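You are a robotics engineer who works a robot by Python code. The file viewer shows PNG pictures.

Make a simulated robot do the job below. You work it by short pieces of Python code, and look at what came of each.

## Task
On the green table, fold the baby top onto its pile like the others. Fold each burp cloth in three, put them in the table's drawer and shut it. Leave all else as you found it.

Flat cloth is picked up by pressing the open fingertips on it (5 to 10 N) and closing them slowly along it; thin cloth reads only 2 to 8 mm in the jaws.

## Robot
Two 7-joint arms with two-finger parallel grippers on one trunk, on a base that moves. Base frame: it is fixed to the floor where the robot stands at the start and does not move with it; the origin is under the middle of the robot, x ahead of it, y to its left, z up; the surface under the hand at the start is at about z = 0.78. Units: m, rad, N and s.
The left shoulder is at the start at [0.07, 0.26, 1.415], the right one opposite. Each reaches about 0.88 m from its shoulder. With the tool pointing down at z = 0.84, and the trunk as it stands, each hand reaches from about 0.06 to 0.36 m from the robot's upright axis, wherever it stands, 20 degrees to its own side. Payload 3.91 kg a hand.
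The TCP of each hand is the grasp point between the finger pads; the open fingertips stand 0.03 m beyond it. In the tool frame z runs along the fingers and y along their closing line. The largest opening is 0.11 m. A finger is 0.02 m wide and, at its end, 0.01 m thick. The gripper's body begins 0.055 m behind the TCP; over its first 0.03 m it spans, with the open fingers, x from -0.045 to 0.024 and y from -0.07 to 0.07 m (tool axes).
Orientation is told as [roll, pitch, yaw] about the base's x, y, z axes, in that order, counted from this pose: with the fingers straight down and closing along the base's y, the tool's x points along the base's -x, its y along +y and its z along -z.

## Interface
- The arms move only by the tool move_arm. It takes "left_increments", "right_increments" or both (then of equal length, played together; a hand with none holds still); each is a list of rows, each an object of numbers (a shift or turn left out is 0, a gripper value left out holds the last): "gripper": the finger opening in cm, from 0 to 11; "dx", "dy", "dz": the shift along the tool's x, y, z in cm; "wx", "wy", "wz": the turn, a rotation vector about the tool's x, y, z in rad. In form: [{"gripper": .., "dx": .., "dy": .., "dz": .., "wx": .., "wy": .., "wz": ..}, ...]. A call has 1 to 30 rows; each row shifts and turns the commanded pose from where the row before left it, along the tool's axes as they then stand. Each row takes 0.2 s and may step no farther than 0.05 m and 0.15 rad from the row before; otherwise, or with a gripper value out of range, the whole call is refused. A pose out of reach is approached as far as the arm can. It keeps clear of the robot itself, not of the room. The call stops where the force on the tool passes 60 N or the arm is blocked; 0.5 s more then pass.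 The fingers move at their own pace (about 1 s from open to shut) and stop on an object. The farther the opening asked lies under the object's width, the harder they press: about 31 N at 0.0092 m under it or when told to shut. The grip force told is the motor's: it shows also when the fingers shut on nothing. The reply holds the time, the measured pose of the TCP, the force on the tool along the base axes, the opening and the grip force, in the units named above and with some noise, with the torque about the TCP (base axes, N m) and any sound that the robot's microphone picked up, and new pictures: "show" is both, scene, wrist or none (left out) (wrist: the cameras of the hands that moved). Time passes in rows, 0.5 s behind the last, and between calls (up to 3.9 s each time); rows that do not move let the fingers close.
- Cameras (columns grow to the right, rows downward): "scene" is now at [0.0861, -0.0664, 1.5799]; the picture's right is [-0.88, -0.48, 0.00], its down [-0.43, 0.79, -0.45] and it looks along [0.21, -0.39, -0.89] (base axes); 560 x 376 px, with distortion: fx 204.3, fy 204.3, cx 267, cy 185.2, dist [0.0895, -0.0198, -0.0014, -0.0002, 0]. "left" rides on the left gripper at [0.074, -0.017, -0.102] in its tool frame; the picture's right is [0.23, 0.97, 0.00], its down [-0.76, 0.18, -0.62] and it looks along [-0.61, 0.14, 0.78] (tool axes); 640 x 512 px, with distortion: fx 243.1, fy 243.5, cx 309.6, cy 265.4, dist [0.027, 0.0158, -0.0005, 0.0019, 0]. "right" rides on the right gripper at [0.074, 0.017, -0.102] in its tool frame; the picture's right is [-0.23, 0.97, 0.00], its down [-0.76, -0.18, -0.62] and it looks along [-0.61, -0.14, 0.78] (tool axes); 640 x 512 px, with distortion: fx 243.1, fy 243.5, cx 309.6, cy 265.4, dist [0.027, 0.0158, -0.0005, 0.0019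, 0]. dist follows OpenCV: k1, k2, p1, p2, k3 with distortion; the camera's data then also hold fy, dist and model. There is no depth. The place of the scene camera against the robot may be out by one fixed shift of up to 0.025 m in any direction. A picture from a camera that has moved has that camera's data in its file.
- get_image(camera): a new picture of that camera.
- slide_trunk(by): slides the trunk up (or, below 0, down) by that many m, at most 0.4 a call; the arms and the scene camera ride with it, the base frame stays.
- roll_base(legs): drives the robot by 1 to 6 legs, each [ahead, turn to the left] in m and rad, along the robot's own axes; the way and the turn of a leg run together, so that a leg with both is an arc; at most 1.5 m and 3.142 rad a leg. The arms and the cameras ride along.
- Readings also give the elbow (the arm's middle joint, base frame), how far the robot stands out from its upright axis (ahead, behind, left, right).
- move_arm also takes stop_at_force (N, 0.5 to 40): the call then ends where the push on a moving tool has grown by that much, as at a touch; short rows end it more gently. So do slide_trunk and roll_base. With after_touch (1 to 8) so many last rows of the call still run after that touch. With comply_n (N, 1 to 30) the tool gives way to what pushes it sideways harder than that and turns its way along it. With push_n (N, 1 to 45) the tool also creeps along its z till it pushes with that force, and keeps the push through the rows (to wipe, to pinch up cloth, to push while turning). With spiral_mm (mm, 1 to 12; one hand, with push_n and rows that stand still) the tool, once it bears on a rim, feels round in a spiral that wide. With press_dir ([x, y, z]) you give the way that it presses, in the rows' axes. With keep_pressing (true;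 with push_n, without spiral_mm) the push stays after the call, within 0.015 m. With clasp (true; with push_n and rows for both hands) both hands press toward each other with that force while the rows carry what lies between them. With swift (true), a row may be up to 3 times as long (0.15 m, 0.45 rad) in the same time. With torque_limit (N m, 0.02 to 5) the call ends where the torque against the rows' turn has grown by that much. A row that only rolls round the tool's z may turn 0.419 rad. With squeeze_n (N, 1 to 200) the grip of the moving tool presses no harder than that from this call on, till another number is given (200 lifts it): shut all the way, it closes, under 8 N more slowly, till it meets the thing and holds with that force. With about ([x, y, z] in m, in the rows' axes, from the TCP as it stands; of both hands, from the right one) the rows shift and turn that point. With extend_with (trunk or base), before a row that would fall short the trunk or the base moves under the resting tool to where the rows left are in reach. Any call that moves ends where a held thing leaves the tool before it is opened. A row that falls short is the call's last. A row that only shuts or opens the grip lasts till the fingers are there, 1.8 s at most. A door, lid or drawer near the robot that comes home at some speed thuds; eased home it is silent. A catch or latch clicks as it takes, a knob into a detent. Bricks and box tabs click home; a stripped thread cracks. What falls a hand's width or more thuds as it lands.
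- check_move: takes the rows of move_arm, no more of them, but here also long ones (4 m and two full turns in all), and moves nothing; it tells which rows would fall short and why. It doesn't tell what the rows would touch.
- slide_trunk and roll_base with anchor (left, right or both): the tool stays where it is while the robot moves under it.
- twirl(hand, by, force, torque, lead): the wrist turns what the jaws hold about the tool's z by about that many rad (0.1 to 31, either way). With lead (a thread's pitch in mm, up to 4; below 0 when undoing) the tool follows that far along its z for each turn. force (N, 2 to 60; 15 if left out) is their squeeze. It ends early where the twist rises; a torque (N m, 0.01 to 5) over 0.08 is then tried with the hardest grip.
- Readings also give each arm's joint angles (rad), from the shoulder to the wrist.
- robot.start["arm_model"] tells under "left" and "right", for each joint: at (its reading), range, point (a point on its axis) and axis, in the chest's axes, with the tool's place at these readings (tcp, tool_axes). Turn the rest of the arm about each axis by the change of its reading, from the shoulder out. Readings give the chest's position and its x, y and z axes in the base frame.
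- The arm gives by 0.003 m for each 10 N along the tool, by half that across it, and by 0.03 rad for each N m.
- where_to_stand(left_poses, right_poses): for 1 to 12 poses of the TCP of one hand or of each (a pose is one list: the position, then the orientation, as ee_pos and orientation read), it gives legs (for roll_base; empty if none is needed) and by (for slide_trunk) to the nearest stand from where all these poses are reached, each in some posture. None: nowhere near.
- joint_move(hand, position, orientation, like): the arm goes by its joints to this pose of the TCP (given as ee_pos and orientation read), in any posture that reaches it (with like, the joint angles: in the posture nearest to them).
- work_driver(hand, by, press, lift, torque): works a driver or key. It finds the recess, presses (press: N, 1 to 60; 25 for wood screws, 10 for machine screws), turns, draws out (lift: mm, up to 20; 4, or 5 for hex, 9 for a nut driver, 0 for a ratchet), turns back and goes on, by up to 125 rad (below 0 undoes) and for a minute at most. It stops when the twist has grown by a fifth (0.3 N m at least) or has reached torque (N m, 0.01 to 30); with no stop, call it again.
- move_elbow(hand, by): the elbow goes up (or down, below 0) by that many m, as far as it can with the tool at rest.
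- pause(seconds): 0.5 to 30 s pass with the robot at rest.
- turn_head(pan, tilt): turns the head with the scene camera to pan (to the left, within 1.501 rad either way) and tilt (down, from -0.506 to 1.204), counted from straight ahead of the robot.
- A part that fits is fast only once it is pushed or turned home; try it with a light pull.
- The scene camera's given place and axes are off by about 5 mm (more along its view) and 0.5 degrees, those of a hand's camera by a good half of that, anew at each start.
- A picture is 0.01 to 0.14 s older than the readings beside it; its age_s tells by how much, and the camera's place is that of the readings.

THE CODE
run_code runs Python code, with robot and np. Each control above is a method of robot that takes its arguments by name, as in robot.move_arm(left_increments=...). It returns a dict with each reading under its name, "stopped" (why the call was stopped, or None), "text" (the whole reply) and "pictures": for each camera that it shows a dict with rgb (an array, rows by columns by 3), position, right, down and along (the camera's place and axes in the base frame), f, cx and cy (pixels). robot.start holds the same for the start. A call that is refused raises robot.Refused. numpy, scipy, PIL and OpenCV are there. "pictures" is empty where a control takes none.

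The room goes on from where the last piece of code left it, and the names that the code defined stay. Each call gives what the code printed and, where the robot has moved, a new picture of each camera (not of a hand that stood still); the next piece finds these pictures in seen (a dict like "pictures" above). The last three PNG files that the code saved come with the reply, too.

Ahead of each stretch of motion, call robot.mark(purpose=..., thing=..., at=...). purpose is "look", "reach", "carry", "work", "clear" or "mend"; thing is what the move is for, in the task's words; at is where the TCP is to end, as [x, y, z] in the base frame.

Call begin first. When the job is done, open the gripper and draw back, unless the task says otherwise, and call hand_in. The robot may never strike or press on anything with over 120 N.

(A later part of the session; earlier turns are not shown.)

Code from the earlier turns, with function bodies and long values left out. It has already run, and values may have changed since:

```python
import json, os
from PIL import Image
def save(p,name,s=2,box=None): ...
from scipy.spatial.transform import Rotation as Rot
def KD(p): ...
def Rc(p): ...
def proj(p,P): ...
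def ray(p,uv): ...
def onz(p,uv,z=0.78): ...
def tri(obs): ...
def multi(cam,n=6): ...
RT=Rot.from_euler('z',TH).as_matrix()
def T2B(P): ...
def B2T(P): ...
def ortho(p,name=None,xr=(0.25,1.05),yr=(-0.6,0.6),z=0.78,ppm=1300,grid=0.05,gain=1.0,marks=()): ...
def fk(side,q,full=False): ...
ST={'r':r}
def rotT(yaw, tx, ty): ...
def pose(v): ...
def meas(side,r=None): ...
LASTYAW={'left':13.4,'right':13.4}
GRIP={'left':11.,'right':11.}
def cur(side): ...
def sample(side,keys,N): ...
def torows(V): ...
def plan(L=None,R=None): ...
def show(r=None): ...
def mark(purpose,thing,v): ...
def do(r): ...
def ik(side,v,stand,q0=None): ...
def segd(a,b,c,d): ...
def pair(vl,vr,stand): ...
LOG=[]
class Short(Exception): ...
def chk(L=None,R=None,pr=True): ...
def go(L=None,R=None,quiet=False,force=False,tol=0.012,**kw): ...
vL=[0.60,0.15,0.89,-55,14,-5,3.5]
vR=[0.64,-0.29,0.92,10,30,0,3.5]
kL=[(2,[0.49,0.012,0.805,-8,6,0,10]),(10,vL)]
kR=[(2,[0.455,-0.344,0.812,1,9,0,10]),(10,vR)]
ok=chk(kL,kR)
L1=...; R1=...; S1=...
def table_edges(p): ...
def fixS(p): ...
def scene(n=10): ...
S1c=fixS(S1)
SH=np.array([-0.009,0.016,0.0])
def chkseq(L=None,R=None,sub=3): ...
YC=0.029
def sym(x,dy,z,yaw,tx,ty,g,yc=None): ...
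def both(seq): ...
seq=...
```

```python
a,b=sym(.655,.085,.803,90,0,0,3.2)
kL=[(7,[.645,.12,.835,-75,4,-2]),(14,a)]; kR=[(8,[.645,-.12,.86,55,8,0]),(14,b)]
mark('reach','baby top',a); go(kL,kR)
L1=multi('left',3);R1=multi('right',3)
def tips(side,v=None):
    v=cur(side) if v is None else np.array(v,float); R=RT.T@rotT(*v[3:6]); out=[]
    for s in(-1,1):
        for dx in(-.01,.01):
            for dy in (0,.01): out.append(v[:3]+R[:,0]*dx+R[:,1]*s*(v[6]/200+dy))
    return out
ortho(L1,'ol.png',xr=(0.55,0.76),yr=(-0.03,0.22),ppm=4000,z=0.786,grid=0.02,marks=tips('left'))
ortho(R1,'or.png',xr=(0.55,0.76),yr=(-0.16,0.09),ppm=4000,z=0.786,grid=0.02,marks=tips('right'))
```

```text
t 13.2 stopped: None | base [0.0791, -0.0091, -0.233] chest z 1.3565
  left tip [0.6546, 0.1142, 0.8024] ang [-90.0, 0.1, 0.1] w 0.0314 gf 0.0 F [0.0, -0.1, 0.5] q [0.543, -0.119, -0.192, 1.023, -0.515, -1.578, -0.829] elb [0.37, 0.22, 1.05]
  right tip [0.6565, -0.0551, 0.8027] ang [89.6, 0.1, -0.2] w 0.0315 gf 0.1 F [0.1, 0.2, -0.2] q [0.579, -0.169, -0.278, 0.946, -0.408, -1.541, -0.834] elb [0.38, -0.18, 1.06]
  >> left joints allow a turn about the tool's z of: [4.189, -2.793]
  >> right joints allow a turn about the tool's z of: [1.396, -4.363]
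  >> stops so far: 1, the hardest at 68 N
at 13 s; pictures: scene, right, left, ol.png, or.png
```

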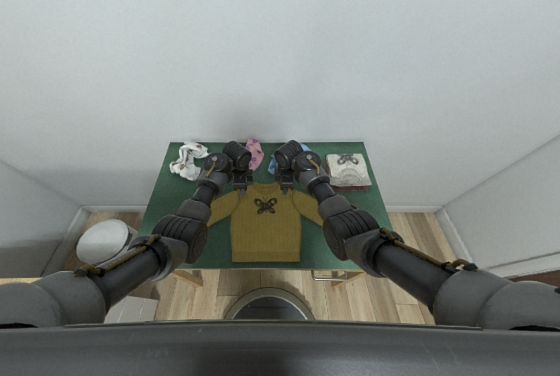

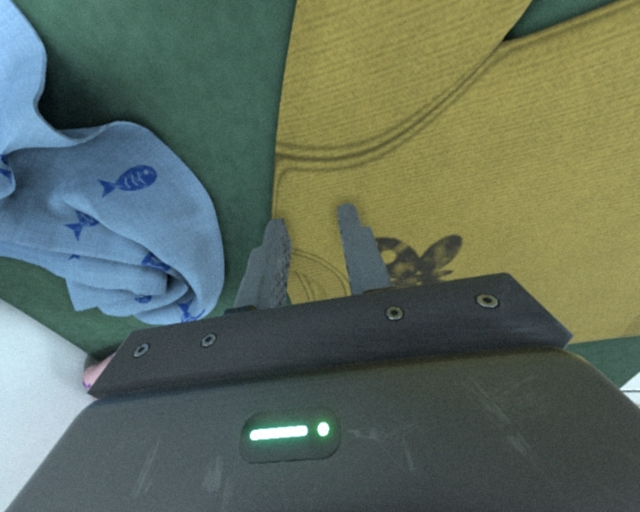

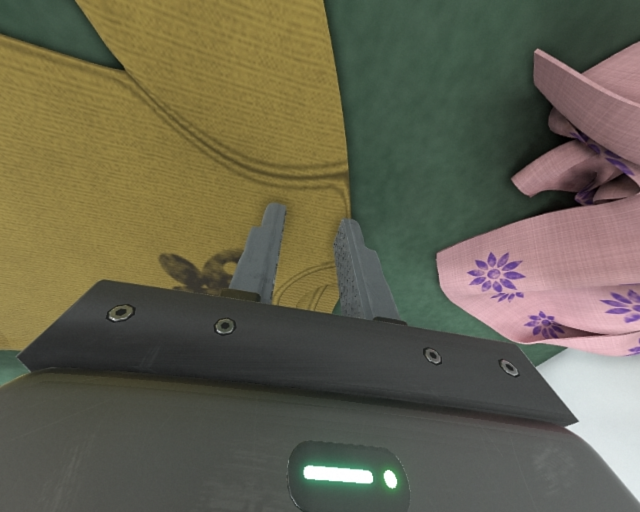

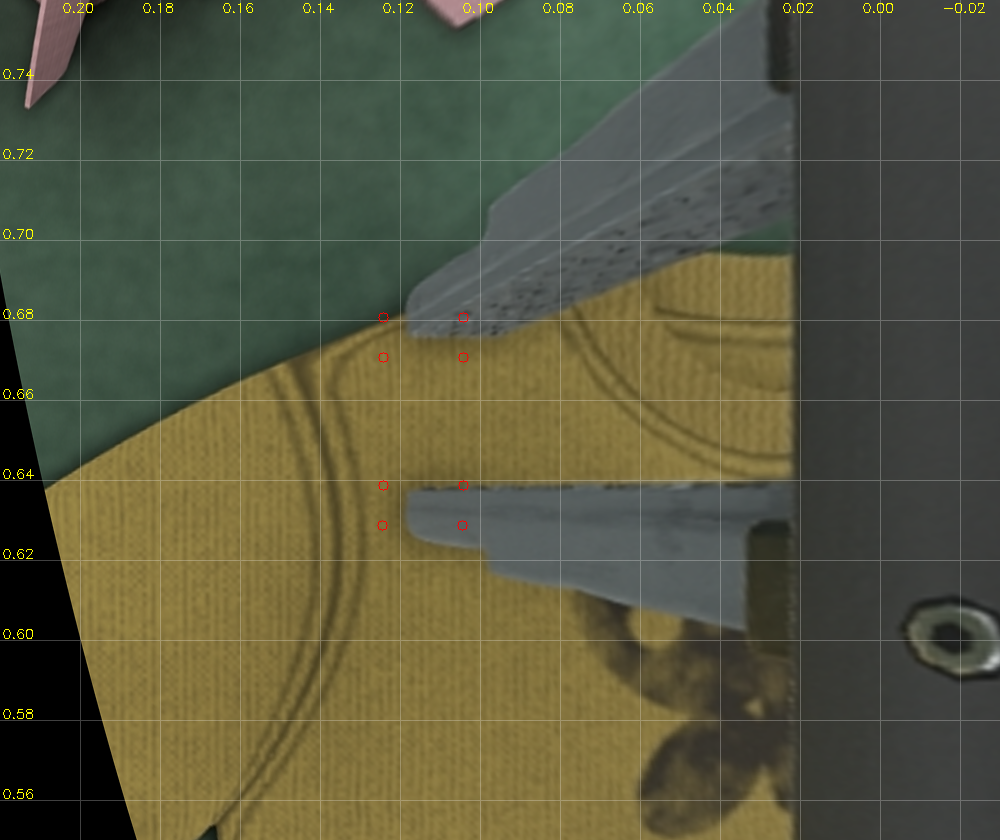

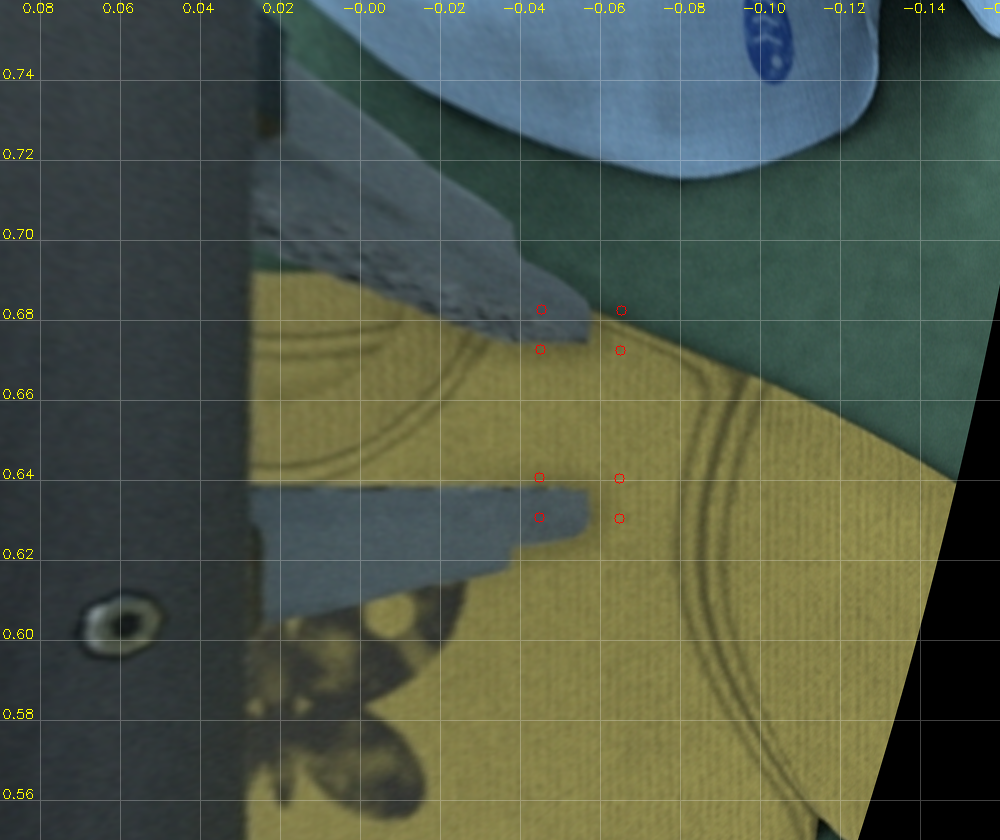

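```python
YC=0.0255
def pinch(hands,f=7,n=8,hold=3,**kw):
    out={}
    for s in hands:
        g=GRIP[s]; out[s+'_increments']=[dict(gripper=g)]*hold+[dict(gripper=round(g*(1-(i+1)/n),2)) for i in range(n)]+[dict(gripper=0)]*2
    r=robot.move_arm(**out,push_n=f,**kw); LOG.append(r['text'])
    for s in hands: GRIP[s]=0.
    return do(r)
a,b=sym(.658,.085,.785,90,0,0,3.2)
go([(4,a)],[(4,b)])
mark('work','baby top',a)
pinch(['left','right'])
```

```text
t 14.5 stopped: None | base [0.0791, -0.0091, -0.233] chest z 1.3565
  left tip [0.6587, 0.1107, 0.7851] ang [-90.0, 0.1, 0.1] w 0.0314 gf 0.1 F [0.1, -0.1, 0.0] q [0.571, -0.112, -0.237, 0.927, -0.483, -1.497, -0.827] elb [0.38, 0.22, 1.06]
  right tip [0.6584, -0.0601, 0.7848] ang [90.1, 0.1, 0.3] w 0.0315 gf 0.0 F [0.1, 0.1, -0.1] q [0.592, -0.157, -0.288, 0.873, -0.401, -1.47, -0.848] elb [0.38, -0.18, 1.06]
  >> left joints allow a turn about the tool's z of: [4.189, -2.269]
  >> right joints allow a turn about the tool's z of: [1.222, -4.189]
  >> stops so far: 1, the hardest at 68 N
t 18.6 stopped: None | base [0.0791, -0.0091, -0.233] chest z 1.3565
  left tip [0.6586, 0.1102, 0.7828] ang [-90.0, -0.0, -0.4] w 0.0041 gf 30.9 F [-0.8, -1.5, 6.8] q [0.578, -0.112, -0.234, 0.904, -0.483, -1.478, -0.831] elb [0.38, 0.22, 1.06]
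  right tip [0.6581, -0.0593, 0.7824] ang [90.3, 0.3, 0.4] w 0.0039 gf 31.1 F [-0.7, 1.5, 8.0] q [0.597, -0.155, -0.295, 0.853, -0.4, -1.452, -0.85] elb [0.38, -0.18, 1.06]
  >> left joints allow a turn about the tool's z of: [4.189, -2.094]
  >> right joints allow a turn about the tool's z of: [1.222, -4.189]
  >> stops so far: 1, the hardest at 68 N
at 19 s; pictures: scene, right, left
```

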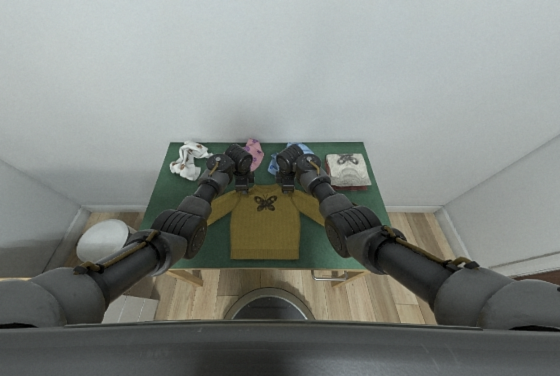

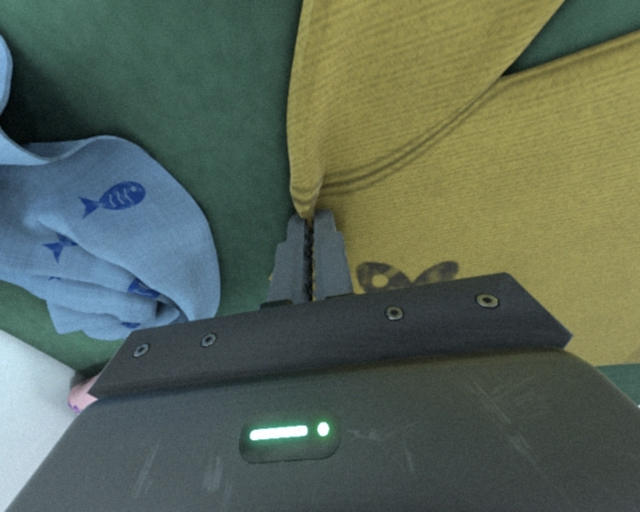

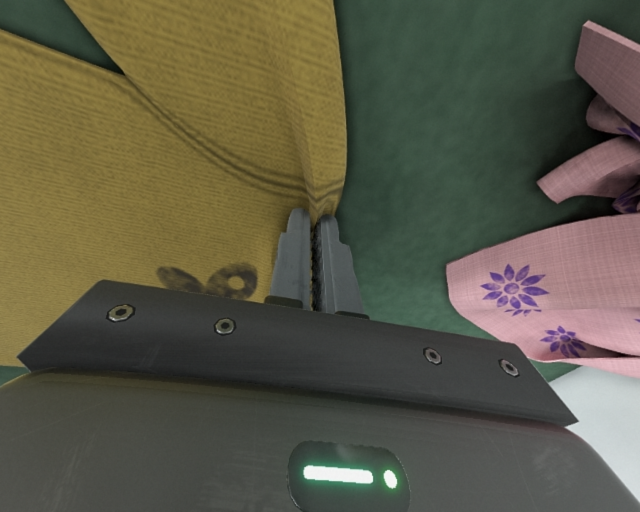

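```python
s1=sym(.648,.085,.85,92,8,0,0); s2=sym(.645,.086,.99,108,32,4,0); s3=sym(.685,.087,1.13,115,52,8,0)
kL=[(4,s1[0]),(11,s2[0]),(18,s3[0])];kR=[(4,s1[1]),(11,s2[1]),(18,s3[1])]
mark('work','baby top',s3[0]); go(kL,kR)
S=scene(); save(S,'s.png',6,(170,110,370,280))
```

```text
t 23.9 stopped: None | base [0.0791, -0.0091, -0.233] chest z 1.3565
  left tip [0.6856, 0.1108, 1.126] ang [-115.0, 51.5, -7.8] w 0.0039 gf 30.8 F [0.1, -1.4, -0.5] q [0.45, -0.15, -0.141, 2.096, -0.766, -1.684, -1.126] elb [0.34, 0.21, 1.03]
  right tip [0.6859, -0.0606, 1.1257] ang [115.0, 51.6, 8.1] w 0.0035 gf 30.6 F [-0.0, 1.3, -0.6] q [0.504, -0.068, -0.332, 2.054, -0.679, -1.681, -0.991] elb [0.36, -0.21, 1.04]
  >> left joints allow a turn about the tool's z of: [0.698, -4.538]
  >> right joints allow a turn about the tool's z of: [4.538, -1.745]
  >> stops so far: 1, the hardest at 68 N
at 26 s; pictures: scene, right, left, s.png
```

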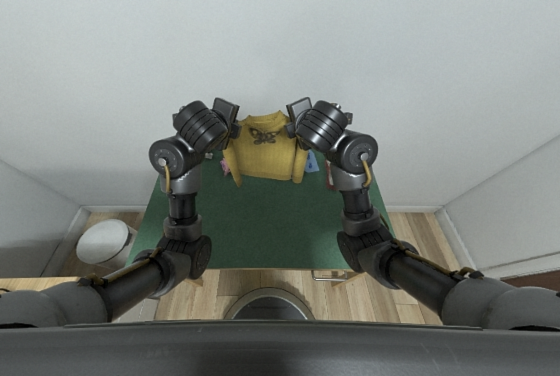

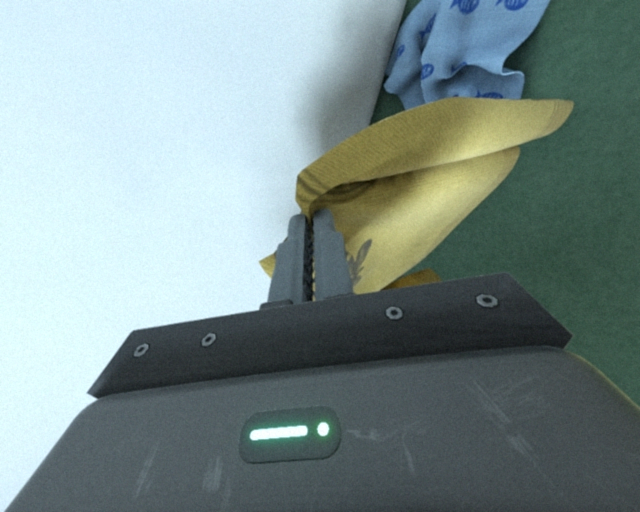

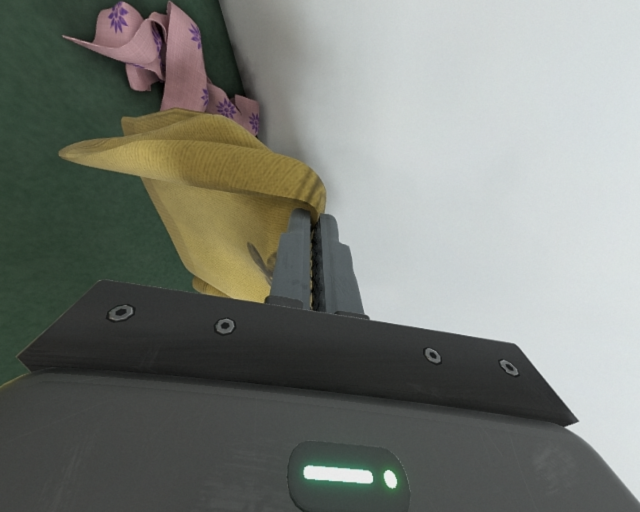

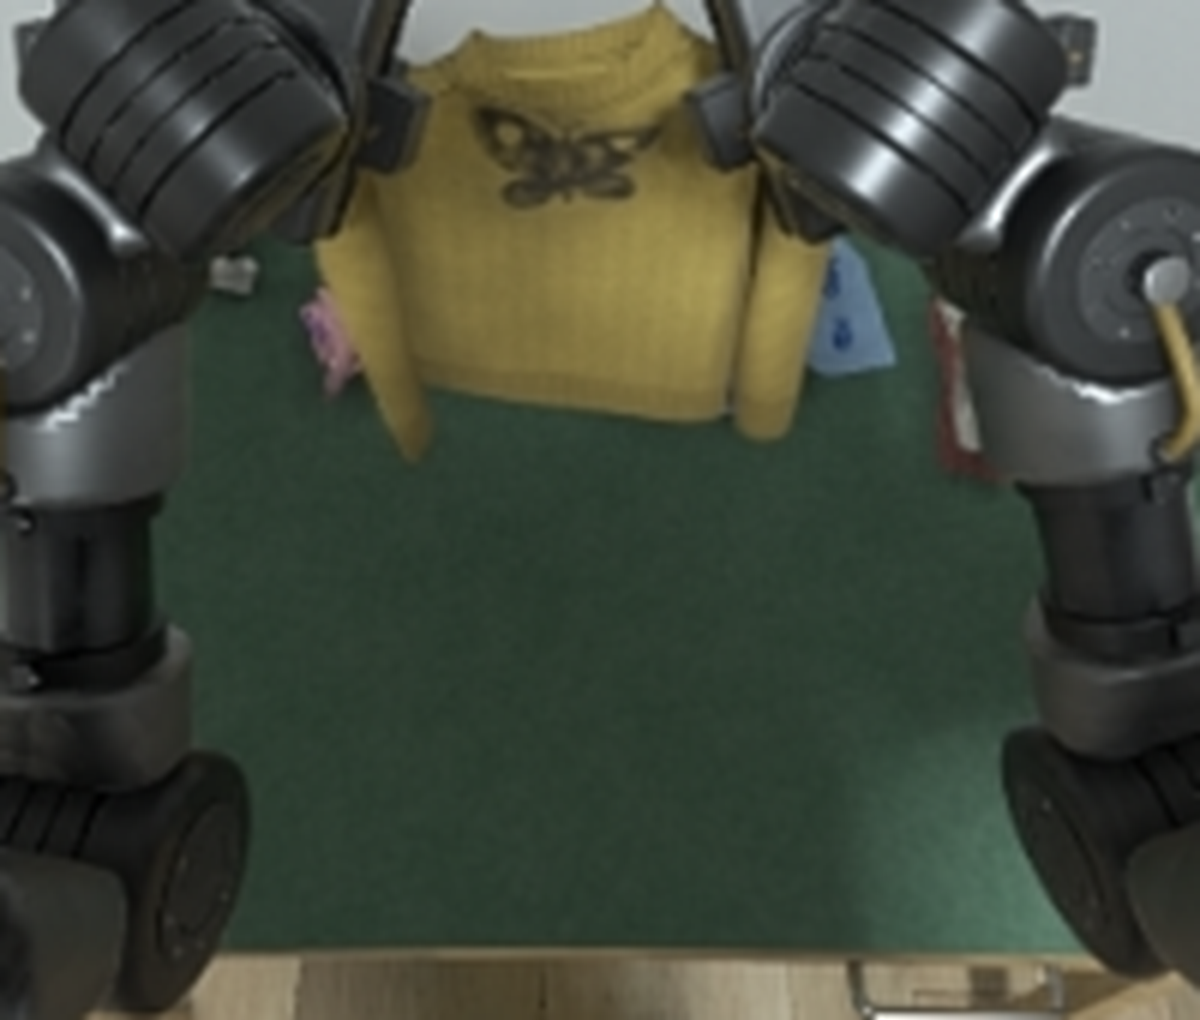

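```python
L1=multi('left',3);R1=multi('right',3)
def T3(*obs):
    X,e=tri(obs); return B2T(X).round(3),e
print('Lcuff',T3((S,(239.0,186)),(L1,(60,152))))
print('Rcuff',T3((S,(298,182.5)),(R1,(573,104))))
print('Rhem',T3((S,(290,179)),(R1,(520,150))))
print('Lhem',T3((S,(238,171.5)),(L1,(122,130))))
save(L1,'a.png',3,(0,50,400,330)); save(R1,'b.png',3,(240,50,640,330))
```

```text
Lcuff (array([0.644, 0.136, 0.844]), [[-0.2, 0.1], [1.1, 0.5]])
Rcuff (array([ 0.673, -0.11 ,  0.82 ]), [[1.5, 0.8], [-10.8, 6.7]])
Rhem (array([ 0.679, -0.072,  0.84 ]), [[0.6, 0.5], [-3.8, 1.8]])
Lhem (array([0.7  , 0.142, 0.865]), [[-0.1, 0.1], [0.7, 0.4]])
at 26 s; pictures: a.png, b.png
```

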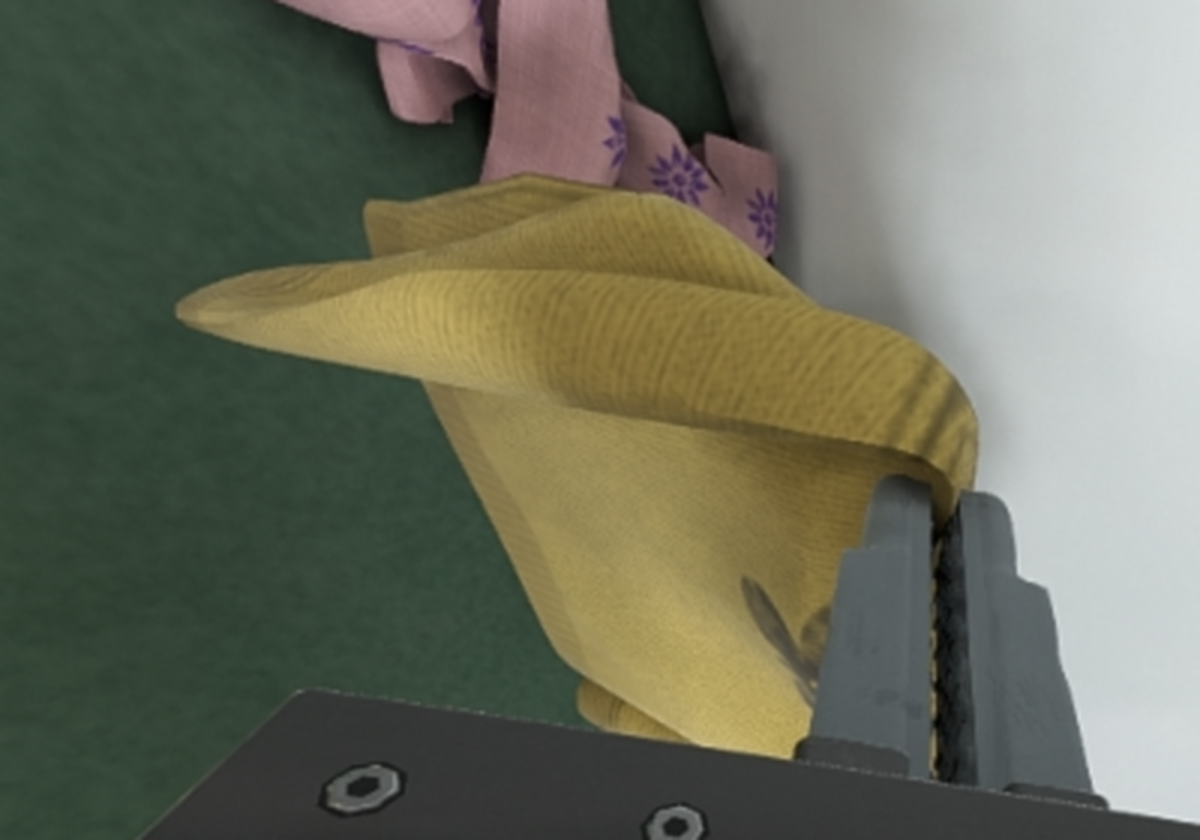

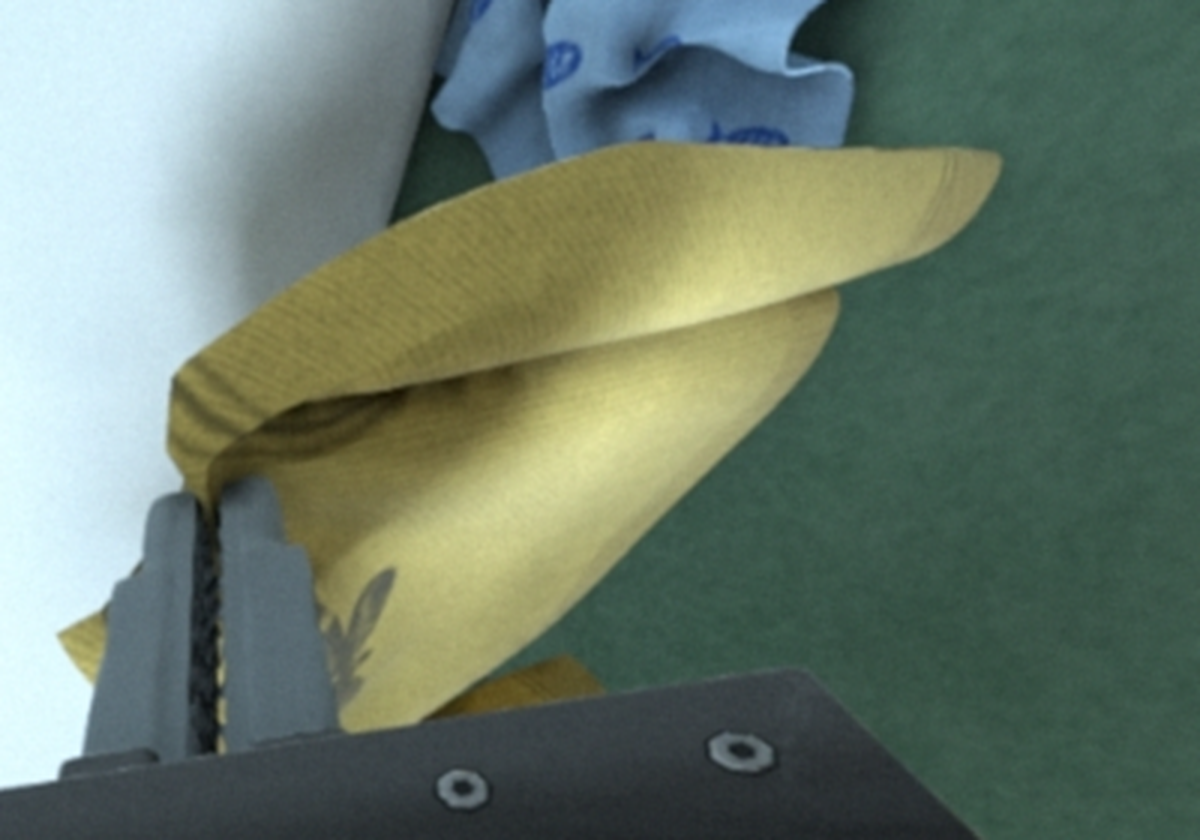

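```python
s1=sym(.682,.087,1.075,112,48,6,0); s2=sym(.585,.087,.985,100,45,3,0); s3=sym(.475,.086,.88,92,38,0,0); s4=sym(.402,.086,.798,90,30,0,0)
kL=[(4,s1[0]),(9,s2[0]),(15,s3[0]),(21,s4[0])];kR=[(4,s1[1]),(9,s2[1]),(15,s3[1]),(21,s4[1])]
mark('work','baby top',s4[0]); go(kL,kR)
S=scene(); ortho(S,'o.png',xr=(0.3,0.8),yr=(-0.3,0.35),ppm=2000,gain=1.3,z=0.785)
```

```text
t 30.8 stopped: None | base [0.0791, -0.0092, -0.233] chest z 1.3573
  left tip [0.404, 0.1125, 0.7964] ang [-90.3, 30.5, -0.1] w 0.0039 gf 30.9 F [0.1, -1.7, 0.1] q [0.522, 0.391, -1.555, 1.963, -1.04, -1.576, 1.021] elb [0.33, 0.38, 1.04]
  right tip [0.4033, -0.0611, 0.7968] ang [89.9, 30.2, -0.6] w 0.0035 gf 31.0 F [-0.1, 1.1, -0.3] q [0.501, 0.34, -1.569, 1.929, -0.768, -1.607, 0.763] elb [0.33, -0.35, 1.03]
  >> left joints allow a turn about the tool's z of: [4.189, -3.491]
  >> right joints allow a turn about the tool's z of: [3.491, -4.189]
  >> stops so far: 1, the hardest at 68 N
at 35 s; pictures: scene, right, left, o.png
```

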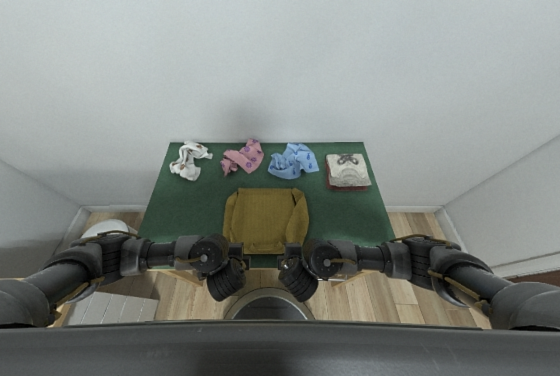

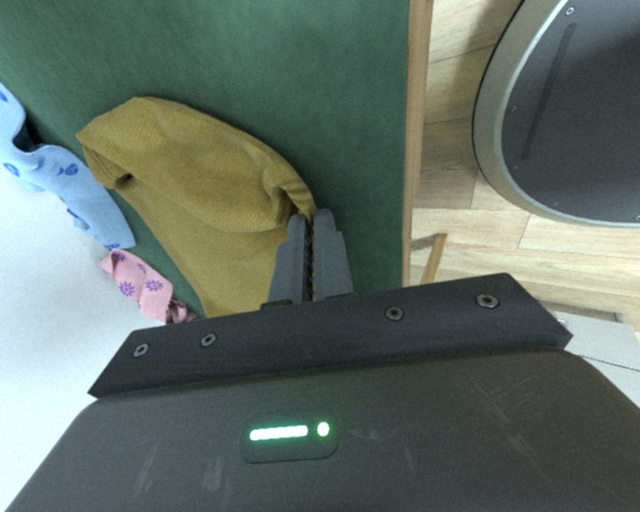

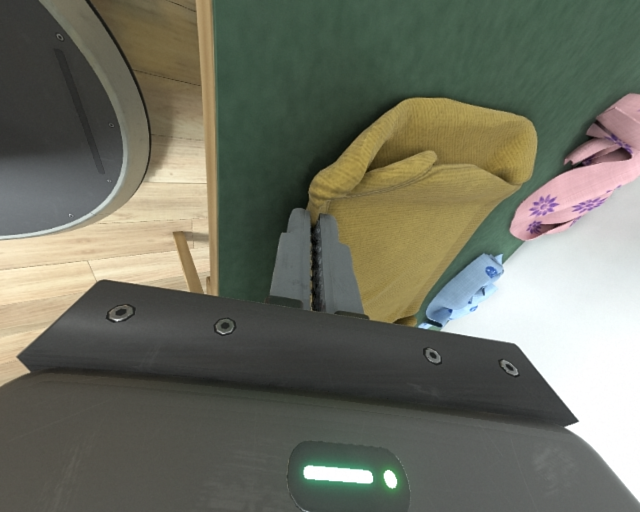

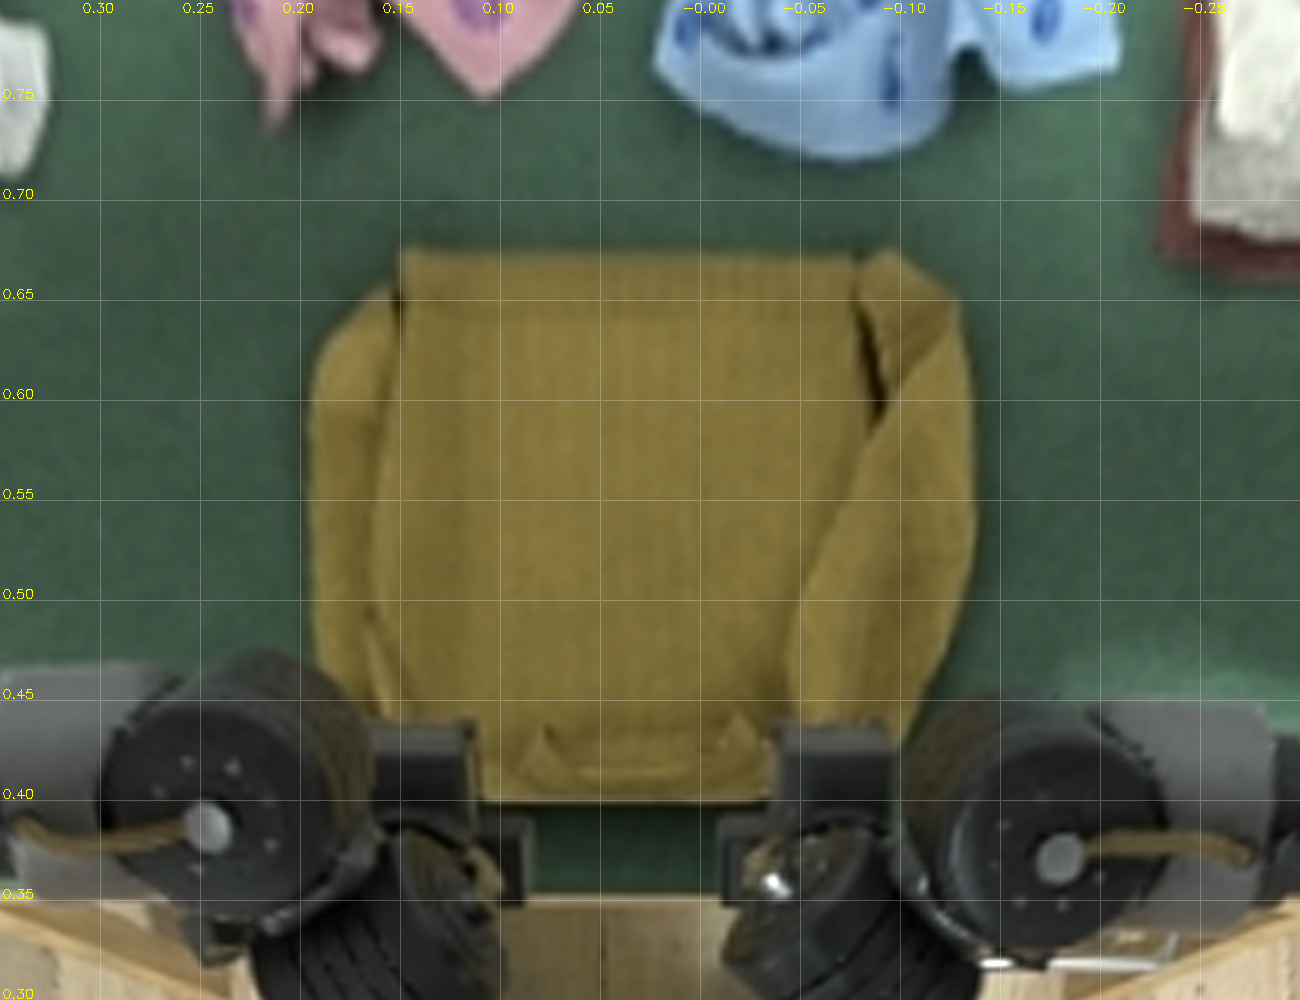

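```python
L1=multi('left',3);R1=multi('right',3)
save(L1,'a.png',4,(280,70,580,340)); save(R1,'b.png',4,(60,70,360,340))
s0=sym(.398,.086,.798,90,30,0,2.4); s1=sym(.385,.086,.815,90,30,0,3.0); s2=sym(.40,.13,.87,85,25,5,3.2); s3=sym(.46,.22,.91,65,22,10,3.2)
kL=[(3,s0[0]),(6,s1[0]),(10,s2[0]),(15,s3[0])];kR=[(3,s0[1]),(6,s1[1]),(10,s2[1]),(15,s3[1])]
mark('clear','baby top',s3[0]); go(kL,kR)
S=scene(); ortho(S,'o.png',xr=(0.3,0.8),yr=(-0.3,0.35),ppm=2000,gain=1.3,z=0.785)
```

```text
t 45.1 stopped: None | base [0.079, -0.0091, -0.233] chest z 1.3574
  left tip [0.459, 0.2459, 0.9097] ang [-64.8, 21.9, -10.1] w 0.033 gf 0.0 F [0.4, -0.1, -0.4] q [-0.199, -0.01, -0.101, 2.328, 0.583, -1.763, -1.593] elb [0.11, 0.26, 0.98]
  right tip [0.4597, -0.1953, 0.9097] ang [65.2, 21.9, 10.4] w 0.0329 gf 0.1 F [-0.2, 0.1, -0.1] q [-0.188, 0.08, -0.279, 2.325, 0.588, -1.726, -1.407] elb [0.11, -0.27, 0.98]
  >> left joints allow a turn about the tool's z of: [1.396, -0.873]
  >> right joints allow a turn about the tool's z of: [4.363, -1.571]
  >> stops so far: 1, the hardest at 68 N
at 45 s; pictures: scene, right, left, a.png, b.png, o.png
```

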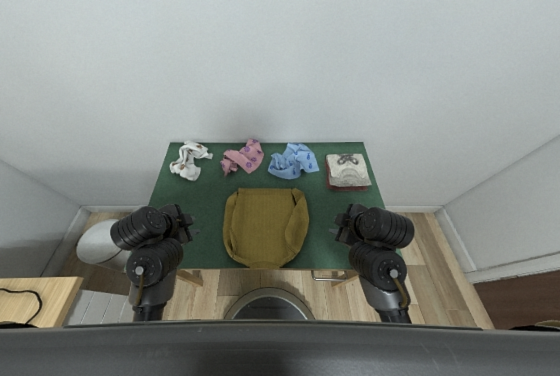

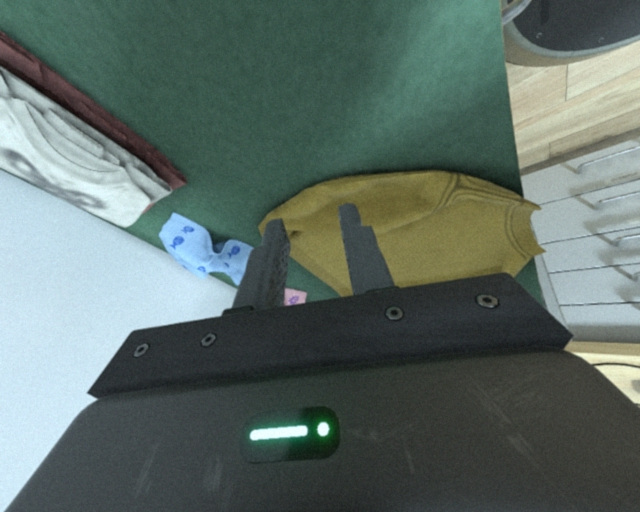

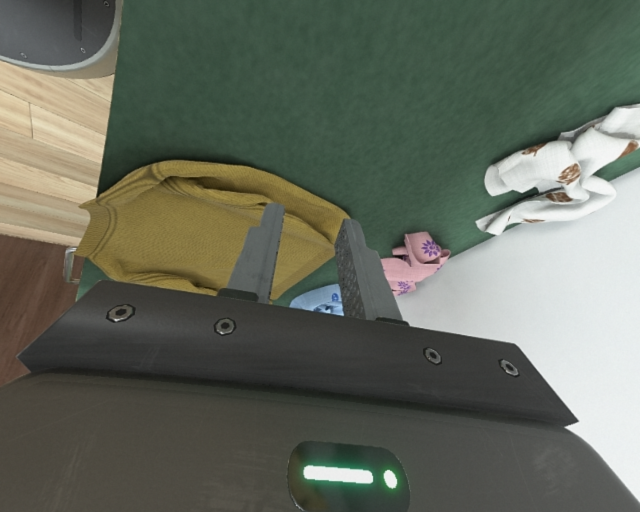

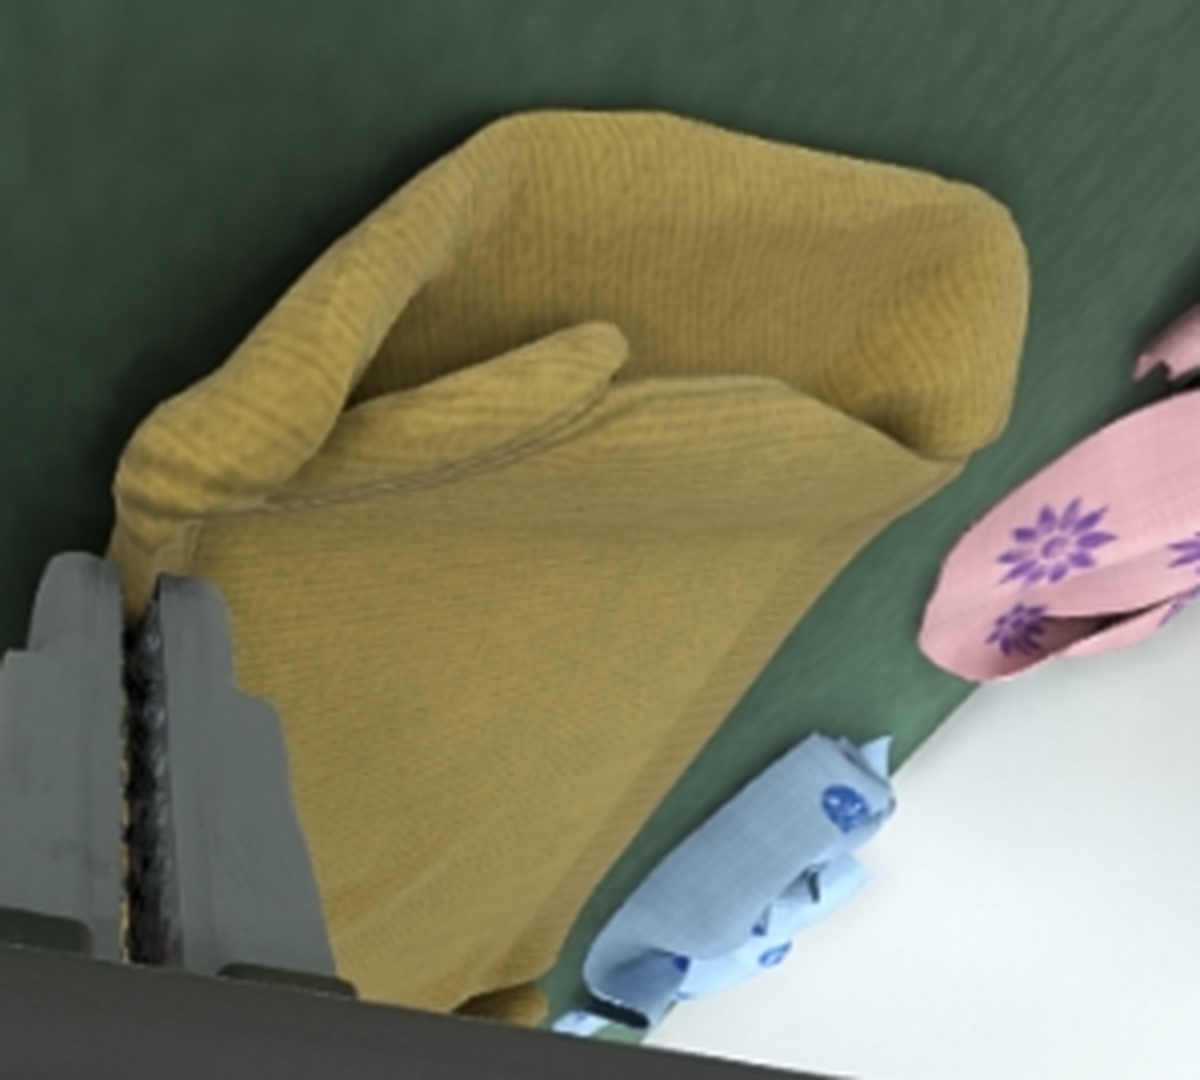

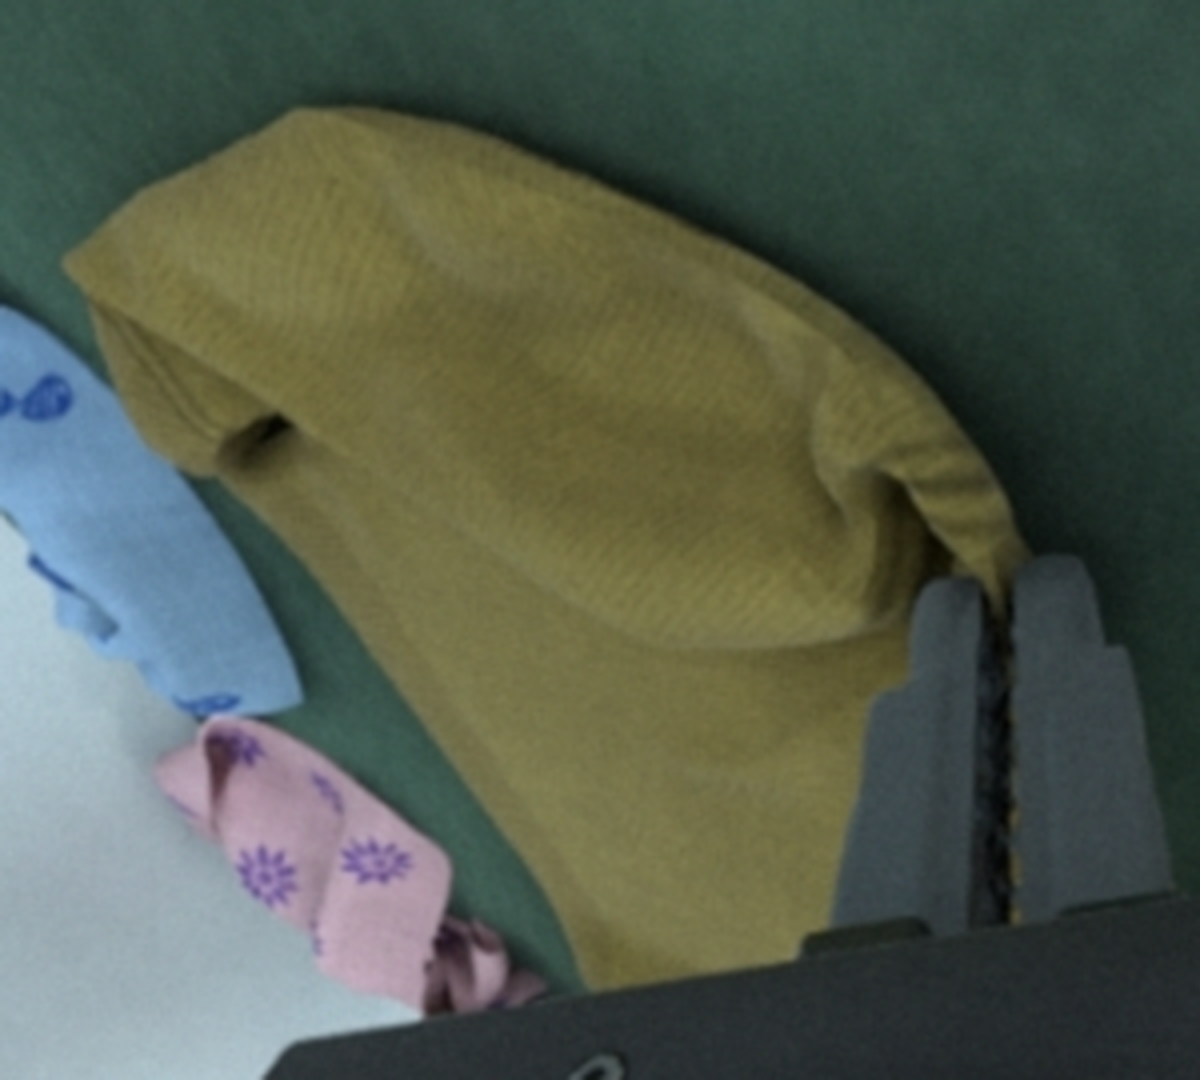

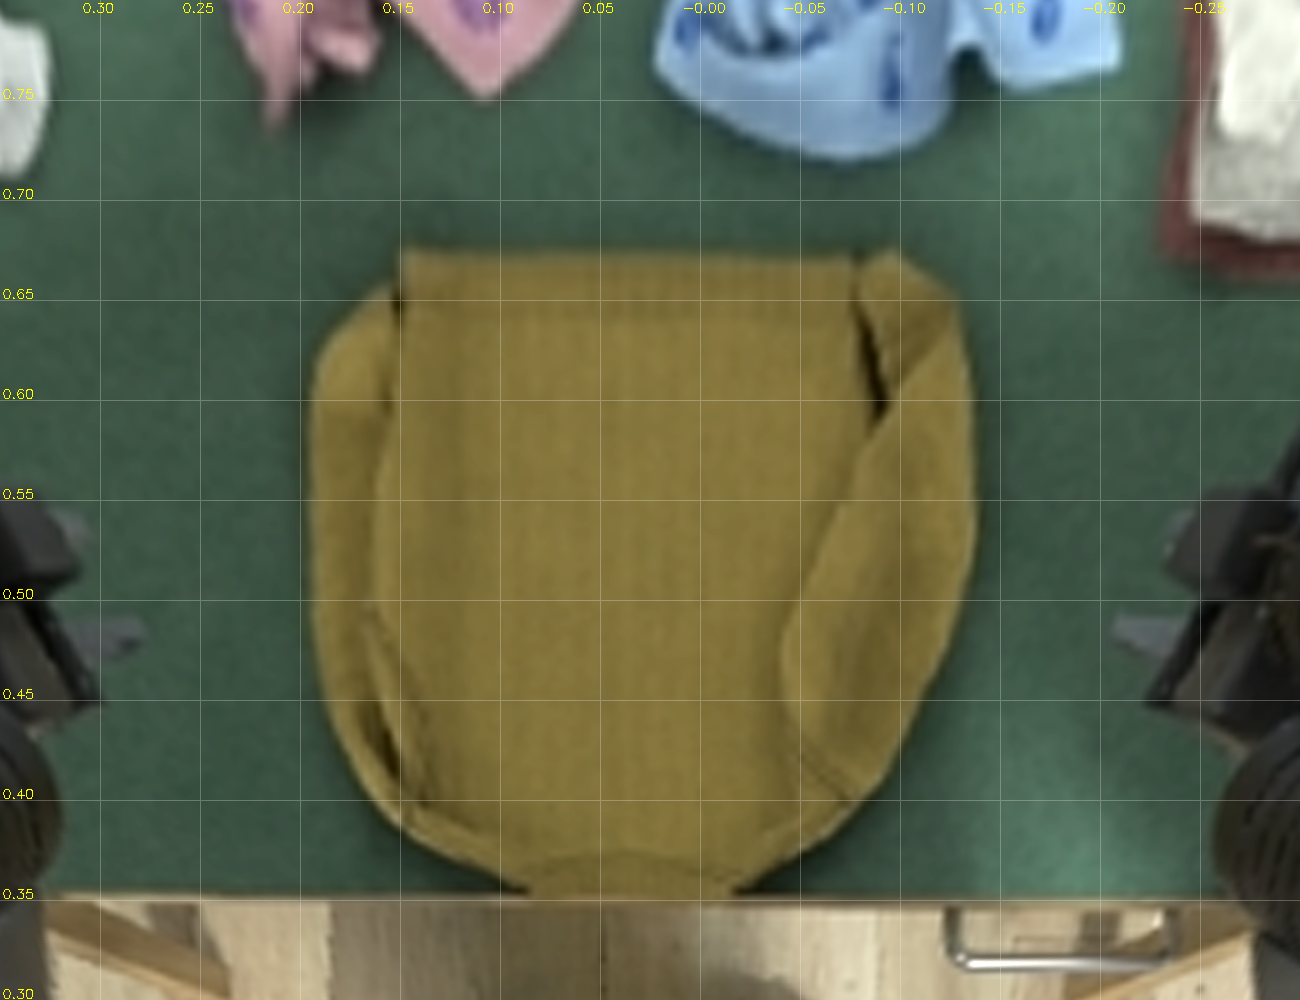

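```python
a=[.612,.178,.835,-90,0,0,3.4]; b=[.612,-.113,.835,90,0,0,3.4]
kL=[(6,[.56,.21,.875,-75,14,-5]),(12,a)];kR=[(6,[.56,-.15,.875,75,14,5]),(12,b)]
mark('reach','baby top',a); go(kL,kR)
L1=multi('left',3);R1=multi('right',3)
save(L1,'a.png',3,(80,30,560,330)); save(R1,'b.png',3,(80,30,560,330))
i1=ortho(L1,'ol.png',xr=(0.45,0.72),yr=(0.05,0.25),ppm=3500,z=0.795,grid=0.02,marks=tips('left'))
i2=ortho(R1,'or.png',xr=(0.45,0.72),yr=(-0.19,0.01),ppm=3500,z=0.795,grid=0.02,marks=tips('right'))
os.remove('ol.png');os.remove('or.png')
Image.fromarray(np.hstack([i1[:,:700],i2[:,:700]])).save('o.png')
```

```text
t 48.1 stopped: None | base [0.0791, -0.0091, -0.233] chest z 1.3574
  left tip [0.6122, 0.1779, 0.8346] ang [-90.0, -0.2, 0.3] w 0.033 gf 0.1 F [-0.0, -0.3, 0.1] q [0.367, -0.038, -0.293, 1.431, 0.278, -1.808, -1.553] elb [0.31, 0.25, 1.02]
  right tip [0.6123, -0.1139, 0.8352] ang [89.7, -0.0, -0.1] w 0.0329 gf 0.0 F [0.1, 0.0, -0.1] q [0.389, -0.087, -0.372, 1.388, 0.29, -1.789, -1.475] elb [0.32, -0.21, 1.02]
  >> left joints allow a turn about the tool's z of: [2.618, -1.047]
  >> right joints allow a turn about the tool's z of: [1.047, -2.793]
  >> stops so far: 1, the hardest at 68 N
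at 48 s; pictures: scene, right, left, a.png, b.png, o.png
```

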